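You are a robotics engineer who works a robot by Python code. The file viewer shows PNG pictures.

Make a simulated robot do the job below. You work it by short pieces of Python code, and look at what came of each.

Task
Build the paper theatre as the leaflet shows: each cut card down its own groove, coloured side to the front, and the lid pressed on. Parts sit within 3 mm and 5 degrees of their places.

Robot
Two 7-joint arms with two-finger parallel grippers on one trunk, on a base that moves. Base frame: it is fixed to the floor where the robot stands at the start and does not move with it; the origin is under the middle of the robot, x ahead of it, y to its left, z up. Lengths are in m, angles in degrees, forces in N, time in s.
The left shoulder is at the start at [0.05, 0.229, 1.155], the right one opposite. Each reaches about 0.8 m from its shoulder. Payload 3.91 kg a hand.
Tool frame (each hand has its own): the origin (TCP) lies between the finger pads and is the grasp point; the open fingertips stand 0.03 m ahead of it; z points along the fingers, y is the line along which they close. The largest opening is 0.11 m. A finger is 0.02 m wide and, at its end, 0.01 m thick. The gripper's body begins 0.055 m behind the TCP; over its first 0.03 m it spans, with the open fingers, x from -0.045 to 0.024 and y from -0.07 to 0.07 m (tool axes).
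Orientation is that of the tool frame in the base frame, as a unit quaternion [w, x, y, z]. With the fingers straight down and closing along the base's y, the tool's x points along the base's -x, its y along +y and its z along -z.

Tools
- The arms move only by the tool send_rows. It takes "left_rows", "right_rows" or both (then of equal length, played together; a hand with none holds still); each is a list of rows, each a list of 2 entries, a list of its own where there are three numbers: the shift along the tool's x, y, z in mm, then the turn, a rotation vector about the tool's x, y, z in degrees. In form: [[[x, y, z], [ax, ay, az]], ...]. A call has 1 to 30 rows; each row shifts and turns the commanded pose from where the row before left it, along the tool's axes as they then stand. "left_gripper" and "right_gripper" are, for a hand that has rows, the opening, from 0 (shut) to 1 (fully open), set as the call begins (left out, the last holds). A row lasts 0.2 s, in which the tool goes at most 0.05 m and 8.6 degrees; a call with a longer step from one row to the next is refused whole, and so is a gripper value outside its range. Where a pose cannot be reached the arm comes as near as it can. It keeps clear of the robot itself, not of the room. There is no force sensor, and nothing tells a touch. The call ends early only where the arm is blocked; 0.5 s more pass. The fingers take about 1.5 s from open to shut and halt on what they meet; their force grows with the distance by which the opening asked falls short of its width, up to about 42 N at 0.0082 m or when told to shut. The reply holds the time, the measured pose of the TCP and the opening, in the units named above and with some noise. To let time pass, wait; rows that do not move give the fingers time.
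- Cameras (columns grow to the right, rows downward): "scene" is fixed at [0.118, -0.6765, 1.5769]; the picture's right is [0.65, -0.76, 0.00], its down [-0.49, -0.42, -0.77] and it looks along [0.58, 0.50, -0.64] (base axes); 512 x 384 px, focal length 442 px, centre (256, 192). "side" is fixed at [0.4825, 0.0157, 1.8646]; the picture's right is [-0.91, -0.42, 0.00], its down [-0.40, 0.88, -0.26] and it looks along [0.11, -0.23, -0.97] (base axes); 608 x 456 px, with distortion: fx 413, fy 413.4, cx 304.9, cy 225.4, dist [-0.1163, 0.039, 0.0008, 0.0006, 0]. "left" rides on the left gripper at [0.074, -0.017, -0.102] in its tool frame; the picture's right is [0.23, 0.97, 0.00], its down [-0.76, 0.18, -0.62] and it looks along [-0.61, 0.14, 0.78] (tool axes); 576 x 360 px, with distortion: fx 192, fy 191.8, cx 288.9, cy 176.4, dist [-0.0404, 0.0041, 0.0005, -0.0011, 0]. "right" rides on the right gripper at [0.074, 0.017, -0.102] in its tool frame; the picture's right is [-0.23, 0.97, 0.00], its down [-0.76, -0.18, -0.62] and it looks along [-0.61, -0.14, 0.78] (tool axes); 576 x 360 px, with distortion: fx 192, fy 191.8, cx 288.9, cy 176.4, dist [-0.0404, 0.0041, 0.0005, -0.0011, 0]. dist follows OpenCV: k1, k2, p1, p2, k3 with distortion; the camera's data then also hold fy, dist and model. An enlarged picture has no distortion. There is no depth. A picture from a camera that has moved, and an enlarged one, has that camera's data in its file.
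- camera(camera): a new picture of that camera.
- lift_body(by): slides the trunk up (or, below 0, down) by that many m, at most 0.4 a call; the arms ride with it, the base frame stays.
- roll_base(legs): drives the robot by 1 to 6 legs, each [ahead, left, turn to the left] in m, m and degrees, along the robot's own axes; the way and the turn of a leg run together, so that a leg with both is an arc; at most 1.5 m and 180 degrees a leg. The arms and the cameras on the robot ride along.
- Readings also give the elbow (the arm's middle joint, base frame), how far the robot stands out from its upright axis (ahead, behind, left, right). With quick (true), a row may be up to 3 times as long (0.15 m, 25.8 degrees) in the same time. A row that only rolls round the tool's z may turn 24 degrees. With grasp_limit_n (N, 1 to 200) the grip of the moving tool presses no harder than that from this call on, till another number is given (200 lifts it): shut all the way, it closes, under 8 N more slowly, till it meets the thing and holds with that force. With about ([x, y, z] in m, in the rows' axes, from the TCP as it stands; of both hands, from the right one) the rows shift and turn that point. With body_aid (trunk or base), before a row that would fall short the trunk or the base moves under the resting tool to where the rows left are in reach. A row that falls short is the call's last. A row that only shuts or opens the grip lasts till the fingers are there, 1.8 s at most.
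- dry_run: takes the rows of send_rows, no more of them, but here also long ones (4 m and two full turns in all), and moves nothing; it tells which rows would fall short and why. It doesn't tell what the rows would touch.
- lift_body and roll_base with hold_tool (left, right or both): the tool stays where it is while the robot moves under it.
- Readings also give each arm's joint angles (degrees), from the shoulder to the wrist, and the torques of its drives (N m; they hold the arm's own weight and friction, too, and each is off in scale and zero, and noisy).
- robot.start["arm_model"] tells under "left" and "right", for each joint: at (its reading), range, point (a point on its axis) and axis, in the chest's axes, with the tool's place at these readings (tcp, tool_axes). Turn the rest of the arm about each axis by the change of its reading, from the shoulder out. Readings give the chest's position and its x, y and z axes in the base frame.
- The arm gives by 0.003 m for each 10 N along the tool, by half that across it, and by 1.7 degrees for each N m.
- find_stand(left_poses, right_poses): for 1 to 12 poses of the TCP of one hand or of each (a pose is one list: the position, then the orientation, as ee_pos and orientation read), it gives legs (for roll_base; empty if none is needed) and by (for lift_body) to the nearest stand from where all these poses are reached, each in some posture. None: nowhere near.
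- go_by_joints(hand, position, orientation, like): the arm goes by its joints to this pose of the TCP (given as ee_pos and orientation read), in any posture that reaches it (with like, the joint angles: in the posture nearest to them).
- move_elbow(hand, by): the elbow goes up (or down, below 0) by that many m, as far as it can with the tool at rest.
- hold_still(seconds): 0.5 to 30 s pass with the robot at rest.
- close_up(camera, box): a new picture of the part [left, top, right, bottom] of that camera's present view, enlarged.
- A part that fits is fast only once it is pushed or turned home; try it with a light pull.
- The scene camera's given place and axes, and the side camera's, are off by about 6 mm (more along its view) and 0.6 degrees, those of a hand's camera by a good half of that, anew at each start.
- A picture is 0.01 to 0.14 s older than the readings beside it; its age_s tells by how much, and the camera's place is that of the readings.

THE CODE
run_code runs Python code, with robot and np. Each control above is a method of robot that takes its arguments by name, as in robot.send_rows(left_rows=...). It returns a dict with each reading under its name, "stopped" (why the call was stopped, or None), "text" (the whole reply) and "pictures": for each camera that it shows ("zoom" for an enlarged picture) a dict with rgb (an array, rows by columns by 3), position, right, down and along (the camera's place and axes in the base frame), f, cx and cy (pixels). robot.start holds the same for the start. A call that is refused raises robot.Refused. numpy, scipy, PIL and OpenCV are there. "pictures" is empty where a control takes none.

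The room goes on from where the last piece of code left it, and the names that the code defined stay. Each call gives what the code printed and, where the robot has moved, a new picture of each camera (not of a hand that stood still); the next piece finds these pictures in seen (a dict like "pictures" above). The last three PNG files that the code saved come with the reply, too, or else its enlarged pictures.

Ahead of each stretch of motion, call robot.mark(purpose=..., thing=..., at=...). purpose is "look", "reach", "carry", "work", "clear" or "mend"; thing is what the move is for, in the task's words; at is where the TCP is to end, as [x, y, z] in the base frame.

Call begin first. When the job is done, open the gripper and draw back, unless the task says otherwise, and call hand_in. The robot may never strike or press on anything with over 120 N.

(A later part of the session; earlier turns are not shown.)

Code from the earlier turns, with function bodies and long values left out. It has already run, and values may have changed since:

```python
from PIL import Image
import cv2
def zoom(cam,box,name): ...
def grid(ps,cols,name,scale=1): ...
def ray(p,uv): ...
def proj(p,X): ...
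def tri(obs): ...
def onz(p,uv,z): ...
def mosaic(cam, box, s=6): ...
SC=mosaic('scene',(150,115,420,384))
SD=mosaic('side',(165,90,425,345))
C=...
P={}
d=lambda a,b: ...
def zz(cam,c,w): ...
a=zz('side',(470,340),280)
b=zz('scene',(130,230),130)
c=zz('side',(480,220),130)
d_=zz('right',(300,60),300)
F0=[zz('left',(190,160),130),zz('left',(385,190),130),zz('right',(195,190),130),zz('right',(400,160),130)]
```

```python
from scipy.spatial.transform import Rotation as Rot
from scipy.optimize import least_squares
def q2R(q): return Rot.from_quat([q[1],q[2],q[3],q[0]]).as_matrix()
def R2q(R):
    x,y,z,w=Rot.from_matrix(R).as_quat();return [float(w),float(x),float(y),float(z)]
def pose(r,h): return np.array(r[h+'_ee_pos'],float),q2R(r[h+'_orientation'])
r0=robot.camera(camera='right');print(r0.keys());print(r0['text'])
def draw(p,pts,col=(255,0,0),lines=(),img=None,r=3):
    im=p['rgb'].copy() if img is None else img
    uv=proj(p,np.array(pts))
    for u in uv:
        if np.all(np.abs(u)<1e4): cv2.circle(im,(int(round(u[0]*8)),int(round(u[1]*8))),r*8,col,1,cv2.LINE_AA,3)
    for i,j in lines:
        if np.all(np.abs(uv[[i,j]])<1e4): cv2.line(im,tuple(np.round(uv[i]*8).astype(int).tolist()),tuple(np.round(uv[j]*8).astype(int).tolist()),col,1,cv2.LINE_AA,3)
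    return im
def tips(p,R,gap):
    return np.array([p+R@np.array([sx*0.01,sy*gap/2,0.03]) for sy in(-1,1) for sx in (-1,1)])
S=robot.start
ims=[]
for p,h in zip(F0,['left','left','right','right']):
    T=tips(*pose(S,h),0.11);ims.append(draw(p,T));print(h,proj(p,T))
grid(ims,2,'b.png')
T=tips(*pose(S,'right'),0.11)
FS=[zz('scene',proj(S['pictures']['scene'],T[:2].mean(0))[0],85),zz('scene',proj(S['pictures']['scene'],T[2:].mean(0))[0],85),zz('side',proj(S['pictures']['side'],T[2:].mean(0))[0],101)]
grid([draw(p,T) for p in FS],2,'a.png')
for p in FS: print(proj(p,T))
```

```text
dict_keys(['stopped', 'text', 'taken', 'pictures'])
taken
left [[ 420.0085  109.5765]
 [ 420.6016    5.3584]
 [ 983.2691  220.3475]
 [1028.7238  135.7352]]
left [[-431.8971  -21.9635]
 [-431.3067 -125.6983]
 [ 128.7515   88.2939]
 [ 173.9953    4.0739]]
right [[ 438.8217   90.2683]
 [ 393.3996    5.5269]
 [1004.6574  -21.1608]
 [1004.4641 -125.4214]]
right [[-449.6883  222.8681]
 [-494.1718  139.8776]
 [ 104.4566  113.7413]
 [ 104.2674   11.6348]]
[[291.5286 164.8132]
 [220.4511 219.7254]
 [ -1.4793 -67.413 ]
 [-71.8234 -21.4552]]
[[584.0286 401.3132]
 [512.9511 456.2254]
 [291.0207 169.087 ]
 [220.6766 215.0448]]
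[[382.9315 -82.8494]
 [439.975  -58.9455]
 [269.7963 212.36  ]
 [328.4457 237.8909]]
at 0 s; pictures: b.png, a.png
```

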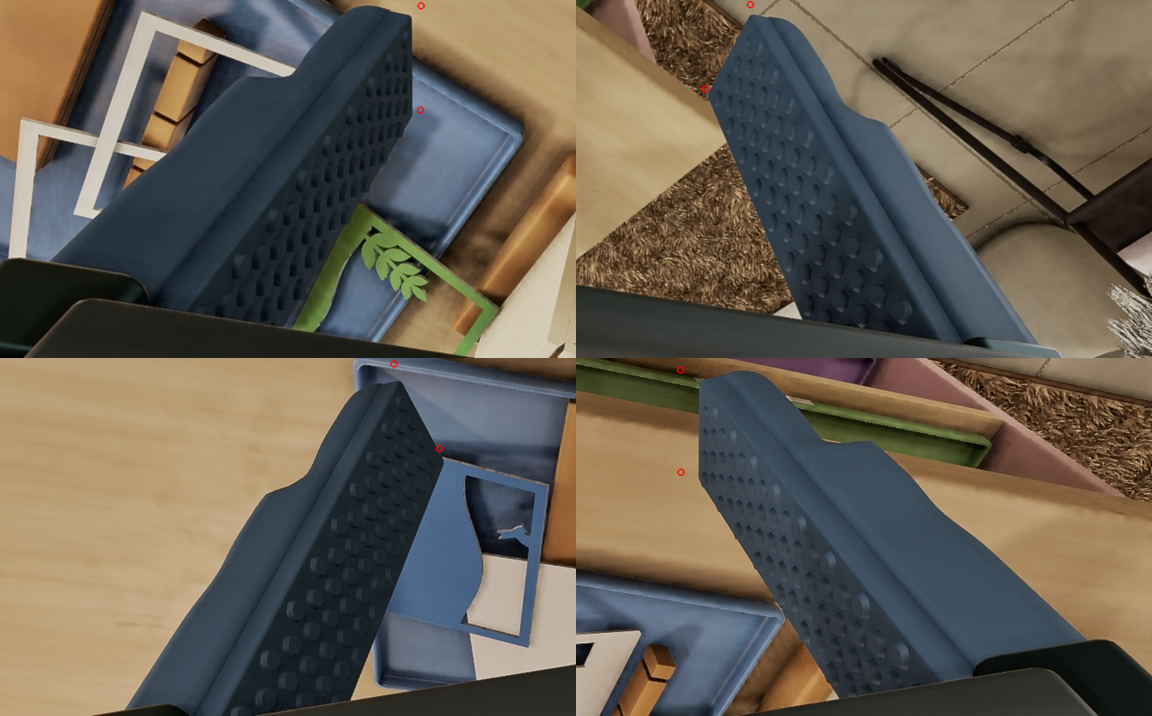

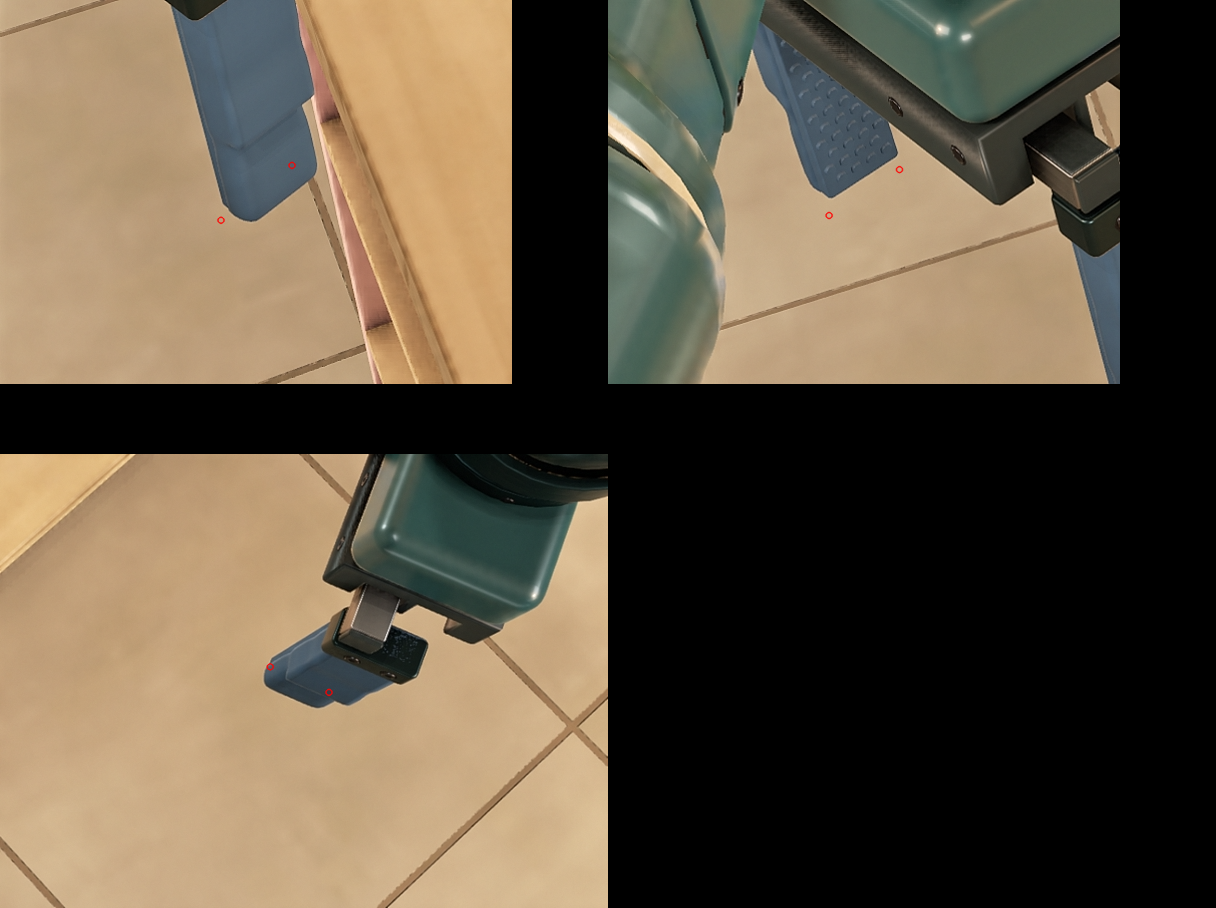

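```python
AM=S['arm_model']
def rotax(a,th):
    a=np.asarray(a,float);a=a/np.linalg.norm(a);K=np.array([[0,-a[2],a[1]],[a[2],0,-a[0]],[-a[1],a[0],0]])
    return np.eye(3)+np.sin(th)*K+(1-np.cos(th))*K@K
def fk(h,q,full=False):
    m=AM[h];R=np.eye(3);t=np.zeros(3);pts=[];axs=[]
    for i in range(7):
        p=np.array(m['point'][i]);Ri=rotax(m['axis'][i],np.radians(q[i]-m['at'][i]))
        pts.append(R@p+t);axs.append(R@np.array(m['axis'][i]))
        t=t+R@(p-Ri@p);R=R@Ri
    P_=R@np.array(m['tcp'])+t;RR=R@np.array(m['tool_axes']).T
    return (P_,RR,np.array(pts),np.array(axs)) if full else (P_,RR)
def ik(h,p,R,q0,it=60,center=0.0):
    lo,hi=np.array(AM[h]['range']).T;lo=lo+3;hi=hi-3;q=np.array(q0,float)
    for k in range(it):
        P_,RR,pts,axs=fk(h,q,True)
        e=np.r_[p-P_,0.2*Rot.from_matrix(R@RR.T).as_rotvec()]
        if np.linalg.norm(e)<2e-4 and k>2: break
        J=np.vstack([np.cross(axs,P_-pts).T,0.2*axs.T])
        w=np.ones(7)
        for _ in range(3):
            Jw=J*w;Ji=Jw.T@np.linalg.inv(Jw@Jw.T+1e-4*np.eye(6))
            dq=w*(Ji@e)
            if center: 
                g=-center*((q-(lo+hi)/2)/((hi-lo)/2))**3;dq+=w*((np.eye(7)-Ji@Jw)@g)
            dq=np.degrees(dq);bad=((q+dq>hi)&(dq>0))|((q+dq<lo)&(dq<0))
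            if not (bad&(w>0)).any(): break
            w[bad]=0
        s=max(1,np.abs(dq).max()/15);q=np.clip(q+dq/s,lo,hi)
    P_,RR=fk(h,q)
    return q,np.linalg.norm(p-P_),np.degrees(np.linalg.norm(Rot.from_matrix(R@RR.T).as_rotvec()))
for h in ['left','right']:
    P_,RR,pts,axs=fk(h,S[h+'_joint angles'],True);print(P_+S['chest position'],np.linalg.norm(pts[3]-pts[1]),np.linalg.norm(pts[5]-pts[3]),np.linalg.norm(P_-pts[5]))
an=np.radians(-24.7);N=np.array([np.cos(an),np.sin(an),0]);T_=np.array([-np.sin(an),np.cos(an),0]);Z=np.array([0,0,1.])
B=np.stack([N,T_,Z],1)
for k,v in P.items(): print(k,B.T@v)
```

```text
[ 0.4159 -0.0253  1.1466] 0.3106128621951357 0.30067834957931444 0.19000002631578827
[ 0.3132 -0.2745  1.1383] 0.310683858608715 0.3007425147535357 0.1900001315809279
g_tl [0.6593 0.1942 0.904 ]
g_tr [0.7979 0.2045 0.9016]
g_br [0.8016 0.1109 0.8747]
h_t1 [ 0.5982 -0.0137  0.9014]
h_t2 [ 0.7363 -0.0123  0.9018]
h_b1 [0.5988 0.0804 0.8718]
h_b2 [0.7351 0.0807 0.8721]
f_t1 [ 0.6834 -0.0422  0.9097]
f_t2 [ 0.8212 -0.0307  0.9021]
f_b2 [0.8115 0.0619 0.872 ]
s_1 [ 0.6772 -0.1106  0.8933]
s_2 [ 0.815  -0.0923  0.8956]
s_3 [ 0.8259 -0.189   0.8816]
b_t1 [ 0.6214 -0.1591  0.8883]
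b_t2 [ 0.7604 -0.1597  0.8875]
b_b1 [ 0.6215 -0.2545  0.8731]
b_b2 [ 0.7584 -0.2556  0.8736]
l_1 [ 0.5744 -0.0333  0.8814]
l_2 [ 0.7414 -0.0448  0.8867]
l_3 [ 0.5688 -0.1538  0.8814]
knob [ 0.6551 -0.0969  0.903 ]
box_fl [0.5731 0.3537 0.9955]
box_bl [0.6838 0.357  0.9939]
box_br [0.6845 0.1985 0.9965]
box_fr [0.5736 0.1976 0.9979]
pl_fr [0.5612 0.1831 0.8938]
pl_fl [0.5596 0.367  0.8942]
pl_br [0.6987 0.1846 0.8946]
tr_1 [0.5676 0.152  0.8808]
tr_2 [0.8311 0.1515 0.8795]
tr_3 [ 0.8293 -0.2591  0.8812]
tr_4 [ 0.5657 -0.259   0.8807]
bar1a [0.6125 0.0959 0.891 ]
bar1b [0.7854 0.0959 0.8917]
bar2b [0.7852 0.0065 0.8915]
bar2a [0.6121 0.0067 0.891 ]
leaf [ 0.8617 -0.027   0.8679]
at 0 s; pictures: none, as the robot has not moved
```

```python
for uv in [(207,129),(422,179),(45,93)]:
    print([ (B.T@onz(d_,uv,z)).round(3) for z in (0,0.15,0.3)])
def W(n,t,z): return B@np.array([n,t,z],float)
def ori(zv,xv):
    z=B@np.array(zv,float);z/=np.linalg.norm(z);x=B@np.array(xv,float);x=x-z*(x@z);x/=np.linalg.norm(x)
    return np.stack([x,np.cross(z,x),z],1)
from scipy.spatial.transform import Slerp
def interp(wps,step=0.03,astep=8):
    out=[]
    for (p0,R0),(p1,R1) in zip(wps[:-1],wps[1:]):
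        rv=Rot.from_matrix(R0.T@R1).as_rotvec()
        n=int(max(np.ceil(np.linalg.norm(p1-p0)/step),np.ceil(np.degrees(np.linalg.norm(rv))/astep),1))
        for k in range(1,n+1): out.append((p0+(p1-p0)*k/n,R0@Rot.from_rotvec(rv*k/n).as_matrix()))
    return out
DN=(0,0,-1)
c=lambda a:np.cos(np.radians(a));s=lambda a:np.sin(np.radians(a))
def plan(hn=0.62,ht=0.06,hz=1.08,ha=45):
    # handover: card centre at (hn,ht,hz)
    v=np.array([0,c(ha),s(ha)]);nr=np.array([0,-s(ha),c(ha)]);cc=np.array([hn,ht,hz])
    Rw=[('skyover',W(.787,-.145,1.02),ori(DN,(-1,0,0))),('sky',W(.787,-.147,.91),ori((0,.14,-1),(-1,0,0))),
    ('skyout',W(.78,-.09,.95),ori((0,.4,-1),(-1,0,0))),
    ('hand',B@(cc+[.035,0,0]+nr*.024),ori(-nr,(-1,0,0))),
    ('blueover',W(.626,-.185,1.0),ori(DN,(0,-1,0))),('blue',W(.626,-.187,.905),ori((0,.15,-1),(0,-1,0))),
    ('hand2',B@(cc+[-.065,0,0]+v*.025+nr*.024),ori(-nr,(0,-1,-.1))),
    ('houseover',W(.667,-.06,.98),ori((0,1,-1),(-1,0,0))),('house',W(.667,-.02,.915),ori((0,1,-1),(-1,0,0))),
    ('up',W(.64,.05,1.12),ori(DN,(-1,.5,0))),('over',W(.63,.277,1.14),ori(DN,(0,1,0))),('in',W(.63,.277,1.02),ori(DN,(0,1,0))),('over',W(.63,.277,1.1),ori(DN,(0,1,0))),
    ('flowover',W(.752,-.08,.98),ori((0,1,-1),(-1,0,0))),('flow',W(.752,-.04,.915),ori((0,1,-1),(-1,0,0))),
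    ('up',W(.66,.05,1.12),ori(DN,(-1,.5,0))),('over',W(.61,.277,1.14),ori(DN,(0,1,0))),('in',W(.61,.277,1.02),ori(DN,(0,1,0))),
    ('lidover',W(.655,-.097,1.05),ori(DN,(-1,0,0))),('lid',W(.655,-.097,.915),ori(DN,(-1,0,0))),('lidup',W(.655,-.0,1.06),ori(DN,(-1,0,0))),('lidon',W(.63,.277,1.04),ori(DN,(0,1,0)))]
    Lw=[('pre',B@(cc+v*.12),ori(-v,(-1,0,0))),('hand',B@(cc+v*.07),ori(-v,(-1,0,0))),
    ('mid',W(.62,.2,1.15),ori(DN,(-1,-1,0))),('over',W(.667,.277,1.14),ori(DN,(0,-1,0))),('in',W(.667,.277,1.02),ori(DN,(0,-1,0))),('over',W(.667,.277,1.1),ori(DN,(0,-1,0))),
    ('hand',B@(cc+v*.07),ori(-v,(-1,0,0))),('mid',W(.62,.2,1.15),ori(DN,(-1,1,0))),('over',W(.648,.277,1.14),ori(DN,(0,1,0))),('in',W(.648,.277,1.02),ori(DN,(0,1,0))),('over',W(.648,.277,1.1),ori(DN,(0,1,0))),
    ('greenover',W(.765,.25,1.05),ori((0,-.5,-1),(1,0,0))),('green',W(.765,.21,.92),ori((0,-c(55),-s(55)),(1,0,0))),
    ('up',W(.75,.16,1.13),ori(DN,(1,-.3,0))),('over',W(.59,.277,1.14),ori(DN,(0,-1,0))),('in',W(.59,.277,1.02),ori(DN,(0,-1,0)))]
    return Rw,Lw
def test(h,wps,stand,verbose=False,q0=None):
    n,t,hd,zc=stand;Rb=B@rotax(Z,np.radians(hd));cp=W(n,t,zc)
    q=np.array(S[h+'_joint angles'] if q0 is None else q0,float);p,R=fk(h,q);worst=0;res=[]
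    for name,pw,Rw_ in wps:
        pl,Rl=Rb.T@(pw-cp),Rb.T@Rw_
        w=0
        for pp,RR in interp([(p,R),(pl,Rl)],0.06,15):
            q,e,a=ik(h,pp,RR,q,it=15,center=0.05);w=max(w,e*1000+a*2)
        p,R=pl,Rl
        pts=fk(h,q,True)[2]
        res.append((name,round(w,1)))
        if verbose: print(h,name,round(w,1),q.round(0),'elbow',(B.T@(cp+Rb@pts[3])).round(2))
    return res
Rw,Lw=plan()
for st in [(0.22,0.10,0,1.22)]:
    test('right',Rw,st,True);test('left',Lw,st,True)
```

```text
[array([ 0.515, -0.272,  0.   ]), array([ 0.492, -0.255,  0.15 ]), array([ 0.469, -0.238,  0.3  ])]
[array([0.515, 0.451, 0.   ]), array([0.492, 0.381, 0.15 ]), array([0.469, 0.31 , 0.3  ])]
[array([ 0.519, -0.746,  0.   ]), array([ 0.496, -0.672,  0.15 ]), array([ 0.472, -0.598,  0.3  ])]
right skyover 40.1 [ -61.  143.   44.   85.  -63.   60. -147.] elbow [ 0.5  -0.3   1.33]
right sky 85.4 [ -61.  143.   27.   91.  -52.   34. -155.] elbow [ 0.5  -0.31  1.33]
right skyout 76.4 [ -61.  143.   32.   92.  -37.   35. -164.] elbow [ 0.5  -0.31  1.33]
right hand 39.1 [ -58.  140.   51.  109.  -28.   35. -152.] elbow [ 0.49 -0.31  1.34]
right blueover 105.7 [ -44.  125.   16.  138. -132.   46. -162.] elbow [ 0.41 -0.38  1.34]
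right blue 90.6 [ -57.  125.   10.  124. -147.   21. -162.] elbow [ 0.43 -0.38  1.3 ]
right hand2 75.6 [ -63.  128.   72.  141. -102.   33. -162.] elbow [ 0.46 -0.36  1.31]
right houseover 40.0 [ -63.  131.   38.  108.  -35.   31. -162.] elbow [ 0.47 -0.35  1.3 ]
right house 71.0 [ -63.  139.   31.  113.  -34.   15. -162.] elbow [ 0.49 -0.33  1.31]
right up 78.2 [-63. 139.  70. 118. -74.  57. -81.] elbow [ 0.49 -0.32  1.33]
right over 295.4 [-63. 139.  70. 120. -68.  57. -18.] elbow [ 0.49 -0.32  1.33]
right in 294.5 [-63. 139.  62. 129. -86.  31.  -5.] elbow [ 0.49 -0.32  1.32]
right over 287.2 [-63. 139.  62. 125. -73.  31. -16.] elbow [ 0.49 -0.32  1.32]
right flowover 227.2 [ -63.  139.   33.  108.  -83.    8. -112.] elbow [ 0.49 -0.33  1.31]
right flow 119.3 [ -63.  139.   29.  111.  -86.    2. -112.] elbow [ 0.49 -0.33  1.31]
right up 82.6 [-63. 139.  71. 116. -74.  59. -83.] elbow [ 0.49 -0.32  1.33]
right over 294.1 [-63. 139.  71. 121. -67.  59. -17.] elbow [ 0.49 -0.32  1.33]
right in 291.4 [-63. 139.  67. 128. -77.  44.  -9.] elbow [ 0.49 -0.32  1.32]
right lidover 241.1 [ -61.  137.   58.  109.  -74.   73. -123.] elbow [ 0.48 -0.33  1.32]
right lid 46.2 [ -61.  141.   33.  113.  -82.   42. -121.] elbow [ 0.49 -0.32  1.32]
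right lidup 50.0 [ -61.  141.   62.  114.  -73.   66. -113.] elbow [ 0.49 -0.31  1.33]
right lidon 285.8 [-61. 141.  65. 125. -75.  44. -12.] elbow [ 0.49 -0.31  1.33]
left pre 0.0 [  88.   47.  -73.  115.  -67.   63. -113.] elbow [0.5  0.54 1.22]
left hand 0.0 [  86.   41.  -76.  115.  -74.   58. -110.] elbow [0.51 0.52 1.21]
left mid 0.0 [109.  34. -90. 108. -72.  95. -60.] elbow [0.52 0.48 1.31]
left over 0.0 [110.  43. -96. 102. -74.  94. -31.] elbow [0.5  0.52 1.3 ]
left in 0.0 [  99.   43. -103.  106.  -86.   82.  -29.] elbow [0.51 0.53 1.25]
left over 0.0 [106.  43. -98. 104. -78.  91. -30.] elbow [0.5  0.53 1.28]
left hand 0.0 [  87.   42.  -78.  115.  -74.   57. -110.] elbow [0.51 0.52 1.21]
left mid 0.0 [ 104.   33.  -84.  108.  -75.   99. -149.] elbow [0.53 0.48 1.29]
left over 119.3 [ 103.   40.  -85.  123.  -86.  100. -163.] elbow [0.51 0.51 1.28]
left in 133.9 [  90.   41.  -83.  126.  -95.  101. -163.] elbow [0.52 0.52 1.22]
left over 120.8 [  90.   39.  -83.  125.  -97.  103. -163.] elbow [0.52 0.51 1.22]
left greenover 383.4 [  90.   34.  -83.  141. -130.   96. -163.] elbow [0.54 0.49 1.22]
left green 447.9 [  90.   29.  -83.  141. -125.   96. -163.] elbow [0.55 0.46 1.22]
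left up 423.7 [  90.   22.  -83.  141. -125.   96. -163.] elbow [0.57 0.42 1.22]
left over 573.8 [  90.    6.  -83.  141. -102.   96. -163.] elbow [0.58 0.34 1.22]
left in 568.2 [  90.    6.  -83.  141. -102.   96. -163.] elbow [0.58 0.34 1.22]
at 0 s; pictures: none, as the robot has not moved
```

```python
def plan(hn=0.62,ht=0.06,hz=1.08,ha=45):
    v=np.array([0,c(ha),s(ha)]);nr=np.array([0,-s(ha),c(ha)]);cc=np.array([hn,ht,hz])
    Rw=[('skyover',W(.787,-.145,1.02),ori(DN,(-1,0,0))),('sky',W(.787,-.147,.91),ori((0,.14,-1),(-1,0,0))),
    ('skyout',W(.78,-.09,.95),ori((0,.4,-1),(-1,0,0))),
    ('hand',B@(cc+[.035,0,0]+nr*.024),ori(-nr,(-1,0,0))),
    ('blueover',W(.626,-.185,1.0),ori(DN,(0,1,0))),('blue',W(.626,-.187,.905),ori((0,.15,-1),(0,1,0))),
    ('hand2',B@(cc+[-.065,0,0]+v*.025+nr*.024),ori(-nr,(0,1,.1))),
    ('houseover',W(.667,-.06,.98),ori((0,1,-1),(-1,0,0))),('house',W(.667,-.02,.915),ori((0,1,-1),(-1,0,0))),
    ('up',W(.64,.05,1.12),ori(DN,(-1,.5,0))),('over',W(.63,.277,1.14),ori(DN,(0,1,0))),('in',W(.63,.277,1.02),ori(DN,(0,1,0))),('over',W(.63,.277,1.1),ori(DN,(0,1,0))),
    ('flowover',W(.752,-.08,.98),ori((0,1,-1),(-1,0,0))),('flow',W(.752,-.04,.915),ori((0,1,-1),(-1,0,0))),
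    ('up',W(.66,.05,1.12),ori(DN,(-1,.5,0))),('over',W(.61,.277,1.14),ori(DN,(0,1,0))),('in',W(.61,.277,1.02),ori(DN,(0,1,0))),
    ('lidover',W(.655,-.097,1.05),ori(DN,(-1,0,0))),('lid',W(.655,-.097,.915),ori(DN,(-1,0,0))),('lidup',W(.655,-.0,1.06),ori(DN,(-1,0,0))),('lidon',W(.63,.277,1.04),ori(DN,(0,1,0)))]
    Lw=[('pre',B@(cc+v*.12),ori(-v,(-1,0,0))),('hand',B@(cc+v*.07),ori(-v,(-1,0,0))),
    ('mid',W(.62,.2,1.15),ori(DN,(-1,-1,0))),('over',W(.667,.277,1.14),ori(DN,(0,-1,0))),('in',W(.667,.277,1.02),ori(DN,(0,-1,0))),('over',W(.667,.277,1.1),ori(DN,(0,-1,0))),
    ('hand',B@(cc+v*.07),ori(-v,(1,0,0))),('mid',W(.62,.2,1.15),ori(DN,(1,-1,0))),('over',W(.648,.277,1.14),ori(DN,(0,-1,0))),('in',W(.648,.277,1.02),ori(DN,(0,-1,0))),('over',W(.648,.277,1.1),ori(DN,(0,-1,0))),
    ('greenover',W(.765,.25,1.05),ori((0,-.5,-1),(1,0,0))),('green',W(.765,.21,.92),ori((0,-c(55),-s(55)),(1,0,0))),
    ('up',W(.75,.16,1.13),ori(DN,(1,-.3,0))),('over',W(.59,.277,1.14),ori(DN,(0,-1,0))),('in',W(.59,.277,1.02),ori(DN,(0,-1,0)))]
    return Rw,Lw
Rw,Lw=plan()
qR0=[90,40,-75,80,-70,90,-110]
print(fk('right',qR0)[0],fk('right',qR0)[1])
for st in [(0.24,0.10,0,1.2)]:
    test('right',Rw,st,True,qR0);test('left',Lw,st,True)
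```

```text
[ 0.5239 -0.1588 -0.0887] [[-0.879   0.4724 -0.0647]
 [ 0.3978  0.8013  0.4469]
 [ 0.263   0.3671 -0.8923]]
right skyover 0.0 [  90.   40.  -88.   79.  -91.   92. -142.] elbow [ 0.54 -0.31  1.2 ]
right sky 0.0 [  78.   42.  -89.   75.  -90.   77. -148.] elbow [ 0.53 -0.32  1.15]
right skyout 0.0 [  77.   42.  -82.   79.  -81.   74. -147.] elbow [ 0.53 -0.32  1.15]
right hand 0.0 [  79.   48.  -71.  113.  -72.   62. -119.] elbow [ 0.51 -0.35  1.17]
right blueover 0.0 [ 85.  68. -86. 120. -92.  90. -38.] elbow [ 0.42 -0.41  1.19]
right blue 0.0 [ 72.  70. -90. 115. -97.  72. -45.] elbow [ 0.41 -0.41  1.16]
right hand2 0.0 [ 83.  52. -71. 134. -77.  58.  -9.] elbow [ 0.5  -0.36  1.18]
right houseover 0.0 [  59.   60.  -67.  108.  -70.   61. -145.] elbow [ 0.44 -0.39  1.12]
right house 0.0 [  53.   53.  -71.  104.  -78.   54. -145.] elbow [ 0.46 -0.37  1.08]
right up 0.1 [ 97.  24. -78. 104. -80. 102. -72.] elbow [ 0.58 -0.24  1.24]
right over 0.0 [109. -18. -88.  61. -72.  95. -10.] elbow [ 0.56 -0.01  1.3 ]
right in 0.0 [ 99. -17. -98.  67. -78.  83.  -6.] elbow [ 0.58 -0.02  1.24]
right over 0.0 [106. -17. -92.  65. -73.  90.  -8.] elbow [ 0.57 -0.02  1.28]
right flowover 0.2 [  73.   51.  -80.   85.  -59.   64. -159.] elbow [ 0.49 -0.36  1.14]
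right flow 0.0 [  65.   45.  -80.   82.  -64.   58. -160.] elbow [ 0.5  -0.33  1.11]
right up 0.0 [106.  24. -89.  99. -74.  94. -77.] elbow [ 0.57 -0.24  1.28]
right over 0.0 [115. -17. -93.  66. -64.  90.  -7.] elbow [ 0.55 -0.02  1.32]
right in 0.0 [ 104.  -18. -103.   72.  -72.   78.   -4.] elbow [ 0.57 -0.02  1.26]
right lidover 0.0 [ 105.   50. -101.  113.  -81.   87. -118.] elbow [ 0.5  -0.35  1.25]
right lid 0.0 [  89.   48. -107.  111.  -97.   74. -116.] elbow [ 0.51 -0.35  1.19]
right lidup 0.0 [ 102.   33.  -95.  108.  -80.   88. -106.] elbow [ 0.55 -0.28  1.25]
right lidon 0.0 [103. -18. -99.  67. -74.  83.  -7.] elbow [ 0.57 -0.02  1.26]
left pre 0.0 [  91.   48.  -71.  118.  -66.   64. -109.] elbow [0.51 0.55 1.21]
left hand 0.0 [  88.   42.  -75.  118.  -74.   59. -105.] elbow [0.53 0.52 1.2 ]
left mid 0.0 [112.  34. -89. 110. -68.  96. -57.] elbow [0.54 0.49 1.3 ]
left over 0.0 [114.  44. -96. 105. -71.  96. -29.] elbow [0.51 0.53 1.29]
left in 0.0 [ 102.   45. -102.  111.  -84.   83.  -26.] elbow [0.52 0.54 1.24]
left over 0.0 [109.  45. -97. 108. -75.  92. -27.] elbow [0.51 0.53 1.27]
left hand 0.0 [104.  43. -93. 118. -64.  48.  69.] elbow [0.52 0.53 1.26]
left mid 0.0 [115.  34. -93. 110. -66.  93.  32.] elbow [0.53 0.49 1.31]
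left over 0.0 [110.  46. -90. 110. -72.  98. -25.] elbow [0.51 0.54 1.28]
left in 0.0 [ 98.  48. -98. 115. -86.  86. -23.] elbow [0.51 0.54 1.23]
left over 0.0 [106.  47. -93. 112. -76.  94. -24.] elbow [0.51 0.54 1.26]
left greenover 0.0 [ 95.  43. -93.  85. -66.  72.  40.] elbow [0.53 0.52 1.22]
left green 0.0 [ 77.  38. -93.  81. -68.  56.  31.] elbow [0.54 0.51 1.14]
left up 0.0 [108.  18. -96.  76. -73.  94.  42.] elbow [0.58 0.4  1.29]
left over 0.0 [111.  50. -87. 122. -68.  99. -16.] elbow [0.49 0.56 1.28]
left in 0.0 [ 98.  52. -97. 128. -86.  87. -15.] elbow [0.49 0.56 1.23]
at 0 s; pictures: none, as the robot has not moved
```

```python
sd=S['pictures']['side']
for uv,z in [((398,325),0.0),((372,400),0.0),((425,345),0.45),((470,385),1.1),((470,385),0.9)]:
    print(uv,z,onz(sd,uv,z))
Rw,Lw=plan(0.62,0.09,1.07)
for st in [(0.23,0.15,0,1.157)]:
    test('right',Rw,st,True,qR0);test('left',Lw,st,True)
def P7(w): return [float(x) for x in w[1]]+R2q(w[2])
fs=robot.find_stand(left_poses=[P7(Lw[i]) for i in (1,3,4,6,12)],right_poses=[P7(Rw[i]) for i in (1,3,5,8,10,11,14)])
print(fs['text'])
```

```text
(398, 325) 0.0 [ 0.1227 -0.191   0.    ]
(372, 400) 0.0 [0.1052 0.1489 0.    ]
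(425, 345) 0.45 [ 0.1012 -0.1171  0.45  ]
(470, 385) 1.1 [ 0.1753 -0.0236  1.1   ]
(470, 385) 0.9 [ 0.095  -0.0339  0.9   ]
right skyover 0.0 [  94.   43.  -86.   73.  -89.   97. -150.] elbow [ 0.52 -0.28  1.17]
right sky 0.0 [  81.   45.  -87.   71.  -88.   82. -155.] elbow [ 0.51 -0.29  1.12]
right skyout 0.0 [  81.   46.  -81.   75.  -78.   81. -153.] elbow [ 0.51 -0.29  1.12]
right hand 0.0 [  83.   49.  -69.  110.  -67.   67. -121.] elbow [ 0.5  -0.3   1.14]
right blueover 0.0 [ 90.  73. -83. 115. -87.  96. -48.] elbow [ 0.39 -0.37  1.16]
right blue 0.0 [ 77.  76. -88. 111. -89.  77. -55.] elbow [ 0.37 -0.37  1.14]
right hand2 0.0 [ 89.  55. -70. 131. -68.  61. -14.] elbow [ 0.47 -0.32  1.16]
right houseover 0.0 [  62.   65.  -63.  104.  -63.   69. -150.] elbow [ 0.41 -0.35  1.1 ]
right house 0.0 [  56.   59.  -66.  104.  -70.   61. -150.] elbow [ 0.43 -0.34  1.07]
right up 0.1 [101.  31. -76. 103. -75. 107. -78.] elbow [ 0.55 -0.22  1.22]
right over 0.0 [114.  -9. -88.  68. -67.  97. -11.] elbow [ 0.56 -0.01  1.28]
right in 0.0 [105.  -8. -97.  77. -74.  85.  -7.] elbow [ 0.58 -0.02  1.23]
right over 0.0 [112.  -8. -91.  72. -68.  92.  -9.] elbow [ 0.56 -0.02  1.27]
right flowover 0.1 [  76.   55.  -76.   80.  -56.   73. -162.] elbow [ 0.47 -0.32  1.11]
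right flow 0.0 [  69.   50.  -77.   80.  -60.   66. -162.] elbow [ 0.48 -0.3   1.08]
right up 0.0 [109.  31. -86.  98. -72. 101. -83.] elbow [ 0.54 -0.22  1.25]
right over 0.0 [119.  -8. -92.  73. -61.  93.  -9.] elbow [ 0.55 -0.02  1.31]
right in 0.0 [ 109.   -8. -101.   82.  -69.   80.   -4.] elbow [ 0.57 -0.02  1.25]
right lidover 0.0 [ 107.   56.  -96.  110.  -78.   95. -127.] elbow [ 0.46 -0.33  1.21]
right lid 0.0 [  92.   56. -102.  111.  -93.   80. -125.] elbow [ 0.47 -0.33  1.16]
right lidup 0.0 [ 105.   41.  -92.  107.  -77.   95. -113.] elbow [ 0.52 -0.27  1.22]
right lidon 0.0 [109.  -8. -98.  76. -70.  85.  -8.] elbow [ 0.57 -0.02  1.25]
left pre 0.0 [  94.   42.  -70.  113.  -65.   67. -107.] elbow [0.52 0.57 1.18]
left hand 0.0 [  92.   37.  -74.  113.  -71.   61. -104.] elbow [0.54 0.55 1.17]
left mid 0.0 [117.  24. -88.  99. -63.  98. -57.] elbow [0.54 0.49 1.29]
left over 0.0 [119.  33. -97.  97. -65.  97. -27.] elbow [0.52 0.53 1.29]
left in 0.0 [ 108.   36. -103.  105.  -76.   84.  -23.] elbow [0.53 0.54 1.24]
left over 0.0 [115.  35. -98. 100. -69.  93. -25.] elbow [0.52 0.54 1.27]
left hand 0.0 [111.  39. -96. 113. -57.  47.  68.] elbow [0.52 0.56 1.25]
left mid 0.0 [121.  24. -93.  99. -61.  95.  31.] elbow [0.53 0.49 1.31]
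left over 0.0 [115.  35. -90. 101. -67. 100. -22.] elbow [0.52 0.54 1.27]
left in 0.0 [104.  38. -97. 109. -79.  88. -19.] elbow [0.53 0.55 1.22]
left over 0.0 [112.  37. -92. 105. -70.  96. -21.] elbow [0.52 0.55 1.25]
left greenover 0.0 [101.  34. -96.  81. -62.  73.  44.] elbow [0.54 0.54 1.21]
left green 0.0 [ 84.  32. -95.  79. -66.  56.  38.] elbow [0.55 0.53 1.13]
left up 0.0 [113.   6. -97.  62. -68.  97.  39.] elbow [0.57 0.39 1.28]
left over 0.0 [115.  39. -86. 113. -63. 100. -13.] elbow [0.51 0.56 1.27]
left in 0.0 [104.  41. -95. 122. -79.  88. -10.] elbow [0.52 0.57 1.22]
legs: None
by: None
at 0 s; pictures: scene, side
```

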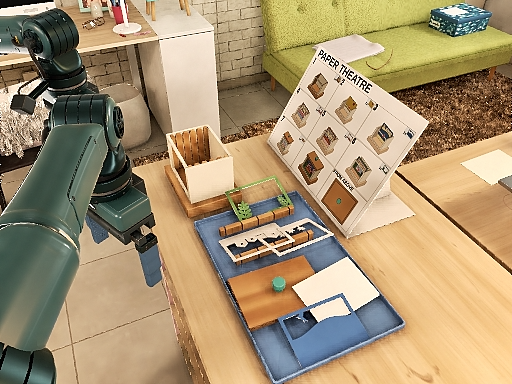

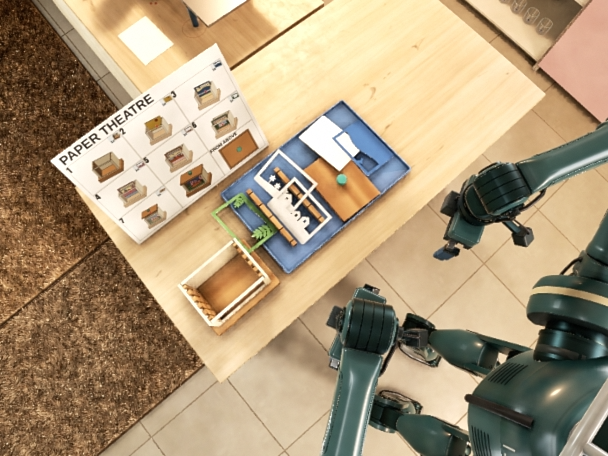

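```python
def legs2stand(legs):
    x,y,h=S['robot x, y, heading'];out=[]
    for a,l,t in legs:
        R=rotax(Z,np.radians(h));v=R@np.array([a,l,0]);x+=v[0];y+=v[1];h+=t
    return (B.T@np.array([x,y,0]))[:2],h
for hand,w in [('right',Rw[1]),('right',Rw[10]),('right',Rw[14]),('left',Lw[3]),('left',Lw[12])]:
    fs=robot.find_stand(**{hand+'_poses':[P7(w)]});print(hand,w[0],fs['text'].replace('\n',' '),legs2stand(fs['legs']) if fs['legs'] is not None else None)
fs=robot.find_stand(right_poses=[P7(Rw[i]) for i in (1,3,5,8,10,11,14)]);print(fs['text'],legs2stand(fs['legs']) if fs['legs'] is not None else None)
fs=robot.find_stand(left_poses=[P7(Lw[i]) for i in (1,3,4,6,12)]);print(fs['text'],legs2stand(fs['legs']) if fs['legs'] is not None else None)
```

```text
right sky legs: [[0.15, -0.075, 0.0]] by: 0.0 (array([ 0.1654, -0.0061]), 0.0)
right over legs: [[0.225, 0.075, 0.0]] by: 0.0 (array([0.1709, 0.1615]), 0.0)
right flow legs: [[0.15, 0.0, 0.0]] by: 0.0 (array([0.1341, 0.062 ]), 0.0)
left over legs: [[0.15, -0.075, 0.0], [0.0, 0.0, -30.0]] by: 0.0 (array([ 0.1654, -0.0061]), -30.0)
left green legs: [[0.15, 0.0, 0.0], [0.0, 0.0, -60.0]] by: 0.0 (array([0.1341, 0.062 ]), -60.0)
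legs: [[0.15, 0.0, 0.0], [0.0, 0.0, 15.0]]
by: 0.0 (array([0.1341, 0.062 ]), 15.0)
legs: [[0.15, 0.0, 0.0], [0.0, 0.0, -60.0]]
by: 0.0 (array([0.1341, 0.062 ]), -60.0)
at 0 s; pictures: scene, side
```

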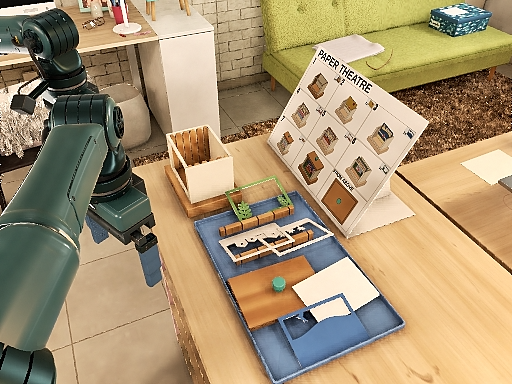

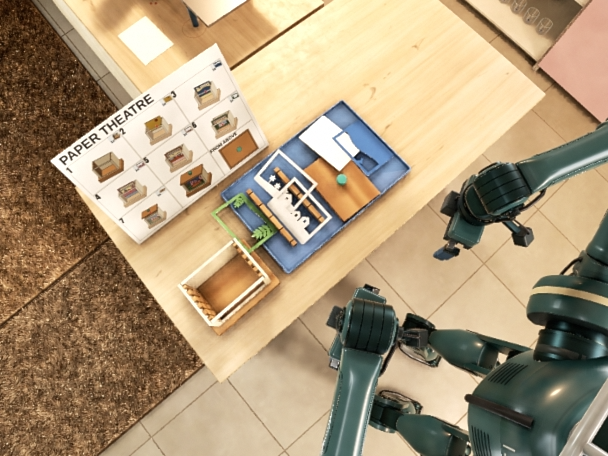

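```python
for n in (0.82,0.86,0.9,0.94,0.98,1.05):
    w=('x',W(n,-0.145,1.0),ori(DN,(-1,0,0)))
    fs=robot.find_stand(right_poses=[P7(w)]);print(n,fs['text'].replace('\n',' '),legs2stand(fs['legs']) if fs['legs'] is not None else None)
for n in (0.72,0.76,0.8,0.84,0.88,0.92):
    w=('x',W(n,-0.145,1.0),ori(DN,(-1,0,0)));w2=('x',W(n,0.3,1.0),ori(DN,(-1,0,0)))
    fs=robot.find_stand(right_poses=[P7(w)],left_poses=[P7(w2)]);print(n,fs['text'].replace('\n',' '),legs2stand(fs['legs']) if fs['legs'] is not None else None)
```

```text
0.82 legs: [[0.15, -0.075, 0.0], [0.0, 0.0, 15.0]] by: 0.0 (array([ 0.1654, -0.0061]), 15.0)
0.86 legs: [[0.15, -0.075, 0.0], [0.0, 0.0, 30.0]] by: 0.0 (array([ 0.1654, -0.0061]), 30.0)
0.9 legs: [[0.15, -0.075, 0.0], [0.0, 0.0, 30.0]] by: 0.0 (array([ 0.1654, -0.0061]), 30.0)
0.94 legs: [[0.15, -0.075, 0.0], [0.0, 0.0, 30.0]] by: 0.0 (array([ 0.1654, -0.0061]), 30.0)
0.98 legs: None by: None None
1.05 legs: None by: None None
0.72 legs: [[0.225, 0.075, 0.0], [0.0, 0.0, -30.0]] by: 0.0 (array([0.1709, 0.1615]), -30.0)
0.76 legs: [[0.225, 0.075, 0.0], [0.0, 0.0, -30.0]] by: 0.0 (array([0.1709, 0.1615]), -30.0)
0.8 legs: None by: None None
0.84 legs: None by: None None
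0.88 legs: None by: None None
0.92 legs: None by: None None
at 0 s; pictures: scene, side
```

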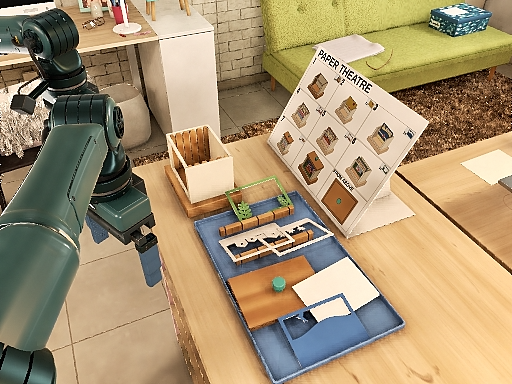

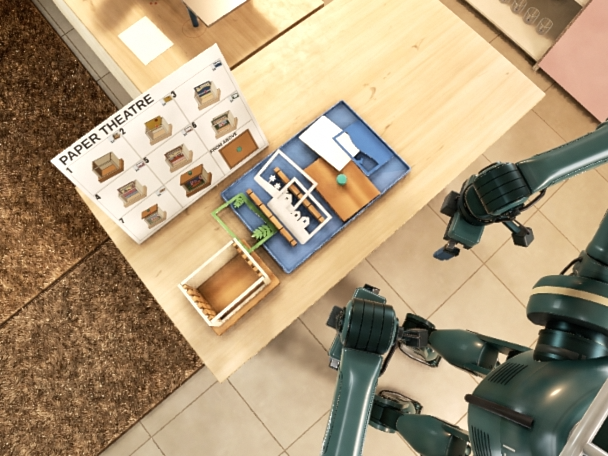

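```python
Rw,Lw=plan(0.60,0.08,1.07)
for st in [(0.172,0.14,0,1.157)]:
    test('right',Rw,st,True,qR0);test('left',Lw,st,True)
```

```text
right skyover 0.0 [  94.   30.  -88.   50.  -90.   96. -160.] elbow [ 0.5  -0.23  1.18]
right sky 0.1 [  83.   32.  -86.   48.  -87.   83. -165.] elbow [ 0.49 -0.24  1.12]
right skyout 0.0 [  82.   33.  -80.   53.  -78.   84. -161.] elbow [ 0.49 -0.24  1.12]
right hand 0.0 [  83.   45.  -68.  101.  -66.   70. -126.] elbow [ 0.45 -0.29  1.13]
right blueover 0.0 [ 92.  63. -86. 102. -88.  95. -51.] elbow [ 0.38 -0.36  1.16]
right blue 0.0 [ 80.  65. -89.  99. -88.  78. -58.] elbow [ 0.37 -0.36  1.13]
right hand2 0.0 [ 89.  52. -72. 123. -67.  62. -20.] elbow [ 0.43 -0.32  1.16]
right houseover 0.0 [  66.   55.  -63.   90.  -65.   73. -152.] elbow [ 0.4  -0.33  1.09]
right house 0.0 [  60.   50.  -66.   89.  -70.   66. -153.] elbow [ 0.41 -0.31  1.06]
right up 0.0 [102.  25. -79.  88. -79. 106. -88.] elbow [ 0.5  -0.2   1.22]
right over 0.1 [112. -16. -89.  47. -71. 101. -24.] elbow [0.49 0.02 1.27]
right in 0.0 [102. -13. -96.  59. -76.  88. -19.] elbow [ 0.51 -0.    1.21]
right over 0.0 [109. -14. -92.  53. -71.  96. -22.] elbow [0.5  0.01 1.25]
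right flowover 0.1 [  77.   42.  -73.   61.  -59.   80. -166.] elbow [ 0.46 -0.28  1.11]
right flow 0.0 [  70.   38.  -73.   60.  -62.   72. -168.] elbow [ 0.47 -0.26  1.08]
right up 0.0 [108.  24. -88.  83. -75. 101. -93.] elbow [ 0.5  -0.2   1.25]
right over 0.0 [116. -14. -93.  55. -64.  97. -20.] elbow [0.49 0.01 1.28]
right in 0.0 [ 105.  -12. -100.   65.  -71.   85.  -15.] elbow [ 0.51 -0.01  1.23]
right lidover 0.0 [ 105.   48.  -96.   95.  -79.   94. -132.] elbow [ 0.44 -0.3   1.21]
right lid 0.0 [  91.   48. -101.   96.  -90.   80. -131.] elbow [ 0.44 -0.31  1.16]
right lidup 0.0 [ 104.   34.  -93.   92.  -78.   95. -121.] elbow [ 0.48 -0.24  1.22]
right lidon 0.0 [105. -13. -98.  58. -71.  88. -20.] elbow [0.51 0.   1.23]
left pre 0.0 [  94.   39.  -70.  104.  -64.   69. -113.] elbow [0.47 0.55 1.18]
left hand 0.0 [  91.   35.  -74.  105.  -70.   64. -110.] elbow [0.49 0.53 1.17]
left mid 0.0 [115.  22. -90.  87. -67. 100. -68.] elbow [0.49 0.46 1.28]
left over 0.0 [117.  29. -98.  82. -68.  98. -37.] elbow [0.47 0.5  1.28]
left in 0.0 [ 106.   32. -103.   91.  -76.   86.  -33.] elbow [0.49 0.52 1.23]
left over 0.0 [113.  31. -99.  86. -71.  94. -35.] elbow [0.48 0.51 1.26]
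left hand 0.0 [108.  36. -95. 105. -54.  51.  62.] elbow [0.47 0.54 1.24]
left mid 0.0 [119.  21. -95.  87. -64.  97.  21.] elbow [0.48 0.46 1.3 ]
left over 0.0 [114.  31. -93.  87. -70. 101. -33.] elbow [0.47 0.51 1.27]
left in 0.0 [104.  34. -99.  96. -79.  88. -30.] elbow [0.48 0.53 1.22]
left over 0.0 [111.  33. -95.  91. -72.  96. -32.] elbow [0.48 0.52 1.25]
left greenover 0.0 [ 99.  26. -95.  60. -60.  78.  32.] elbow [0.51 0.49 1.2 ]
left green 0.0 [ 83.  24. -93.  59. -61.  63.  26.] elbow [0.51 0.47 1.12]
left up 0.1 [110.  -3. -99.  37. -70. 100.  23.] elbow [0.51 0.34 1.26]
left over 0.0 [115.  37. -90. 102. -67. 101. -23.] elbow [0.46 0.54 1.27]
left in 0.0 [104.  40. -97. 110. -79.  88. -20.] elbow [0.47 0.55 1.22]
at 0 s; pictures: none, as the robot has not moved
```

```python
def unit(v): v=np.asarray(v,float);return v/np.linalg.norm(v)
cp=W(0.172,0.13,1.157)
pH,RH=W(.775,-.145,1.04),ori((0,0.1,-1),(1,0.13,0))
qH,e,a=ik('right',B.T@(pH-cp),B.T@RH,[94,30,-88,50,-90,96,10]);print(qH,e,a)
q0=np.array(S['right_joint angles'])
for k in np.linspace(0,1,11):
    p,R,pts,_=fk('right',q0+(qH-q0)*k,True);print((B.T@cp+p).round(3),R[:,2].round(2),(B.T@cp+pts[3]).round(2))
robot.mark(purpose='reach',thing='paper theatre and its cards',at=[float(x) for x in W(0.588,0.106,1.145)])
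r=robot.roll_base(legs=[[0.200,0.091,-24.7]])
print(r['text'])
x,y,h=r['robot x, y, heading'];print(B.T@np.array([x,y,0]),h)
```

```text
[ 95.0226  33.1306 -84.6921  54.1329 -85.9444  96.9031  14.456 ] 1.8740985395003923e-08 3.7651664421203198e-06
[ 0.485 -0.144  1.139] [-0.  0. -1.] [ 0.27 -0.35  1.33]
[ 0.51  -0.2    1.151] [ 0.1   0.13 -0.99] [ 0.24 -0.38  1.29]
[ 0.529 -0.251  1.143] [ 0.17  0.25 -0.95] [ 0.22 -0.4   1.25]
[ 0.549 -0.288  1.119] [ 0.21  0.36 -0.91] [ 0.23 -0.41  1.2 ]
[ 0.574 -0.304  1.083] [ 0.22  0.46 -0.86] [ 0.25 -0.41  1.15]
[ 0.606 -0.297  1.046] [ 0.18  0.53 -0.83] [ 0.28 -0.4   1.12]
[ 0.643 -0.271  1.016] [ 0.12  0.56 -0.82] [ 0.33 -0.38  1.1 ]
[ 0.68  -0.234  0.998] [ 0.05  0.54 -0.84] [ 0.38 -0.36  1.1 ]
[ 0.714 -0.196  0.994] [-0.01  0.45 -0.89] [ 0.42 -0.33  1.11]
[ 0.746 -0.164  1.007] [-0.03  0.31 -0.95] [ 0.46 -0.29  1.14]
[ 0.775 -0.145  1.04 ] [ 0.   0.1 -1. ] [ 0.49 -0.25  1.18]
time_s: 2.0
left_ee_pos: [0.5781, -0.1497, 1.1456]
left_orientation: [0.0, 0.21, 0.978, -0.001]
left_finger_gap: 0.1101
left_joint angles: [112.5, 9.1, -85.2, 84.0, -68.5, 100.2, -102.3]
left_joint torques: [16.12, 2.69, 4.07, -0.44, 0.1, 0.12, -0.1]
left_elbow: [0.6202, 0.144, 1.2736]
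right_ee_pos: [0.3813, -0.3356, 1.1363]
right_orientation: [0.0, 0.21, 0.978, 0.0]
right_finger_gap: 0.1105
right_joint angles: [-8.9, 123.7, 32.7, 125.0, -50.9, 86.7, -133.6]
right_joint torques: [7.74, 7.79, 4.04, -3.3, 0.07, -0.01, -0.04]
right_elbow: [0.0983, -0.4311, 1.3327]
trunk travel left (down, up): [-0.375, 0.128]
robot x, y, heading: [0.2096, 0.0432, -24.3]
stands out: [0.461, 0.295, 0.316, 0.554]
chest position: [0.2088, 0.0437, 1.1544]
chest axes: [[0.9113, -0.4118, -0.0004], [0.4118, 0.9113, -0.0002], [0.0005, 0.0, 1.0]]
[0.1724 0.1268 0.    ] -24.3
at 2 s; pictures: scene, right, left, side
```

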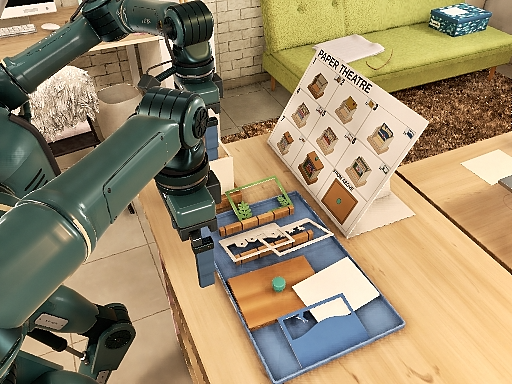

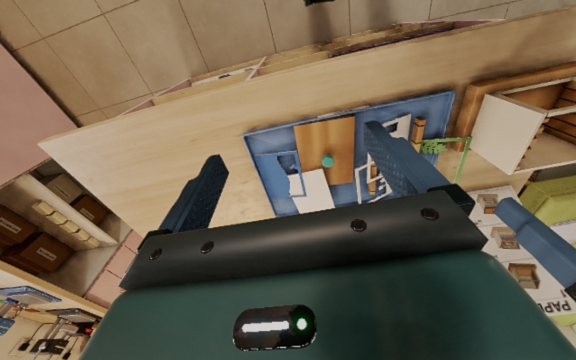

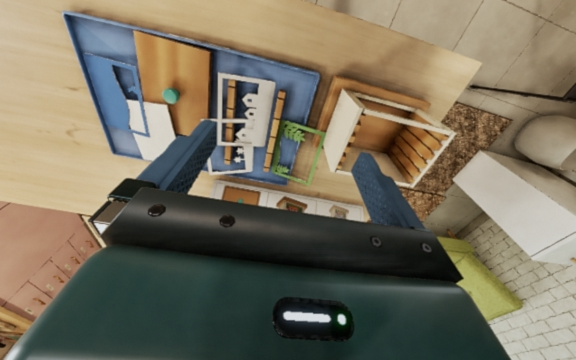

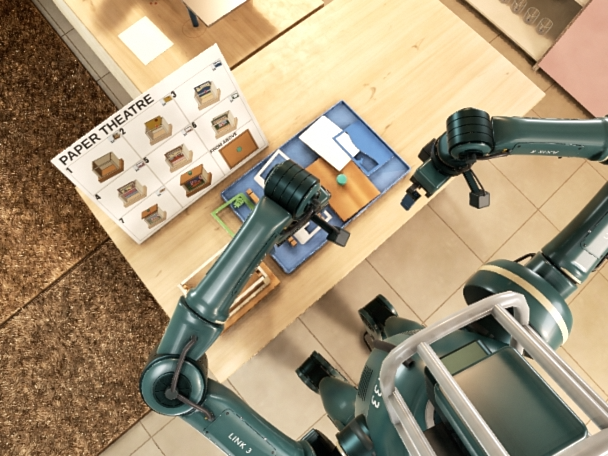

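```python
for i in range(4):
    p=robot.camera(camera='left')['pictures']['left'];print(p['position'],p['along'],p['right'])
p=zz('left',(300,130),96);print(p['position'],p['along'],p['f'],p['rgb'].shape)
r1=r
L1=mosaic('left',(55,5,470,200),4)
R1=mosaic('right',(235,60,576,225),4)
print(L1['rgb'].shape,R1['rgb'].shape)
Image.fromarray(L1['rgb']).save('L1.png');Image.fromarray(R1['rgb']).save('R1.png')
```

```text
[ 0.5029 -0.1351  1.2457] [ 0.6104 -0.1219 -0.7826] [ 0.1951  0.9808 -0.0005]
[ 0.5029 -0.1351  1.2457] [ 0.6104 -0.1219 -0.7826] [ 0.1951  0.9808 -0.0005]
[ 0.5029 -0.1351  1.2457] [ 0.6104 -0.1219 -0.7826] [ 0.1951  0.9808 -0.0005]
[ 0.5029 -0.1351  1.2457] [ 0.6104 -0.1219 -0.7826] [ 0.1951  0.9808 -0.0005]
[ 0.5029 -0.1351  1.2457] [ 0.6104 -0.1219 -0.7826] 1128.0 (358, 576, 3)
(843, 1788, 3) (725, 1485, 3)
at 2 s; pictures: L1.png, R1.png
```

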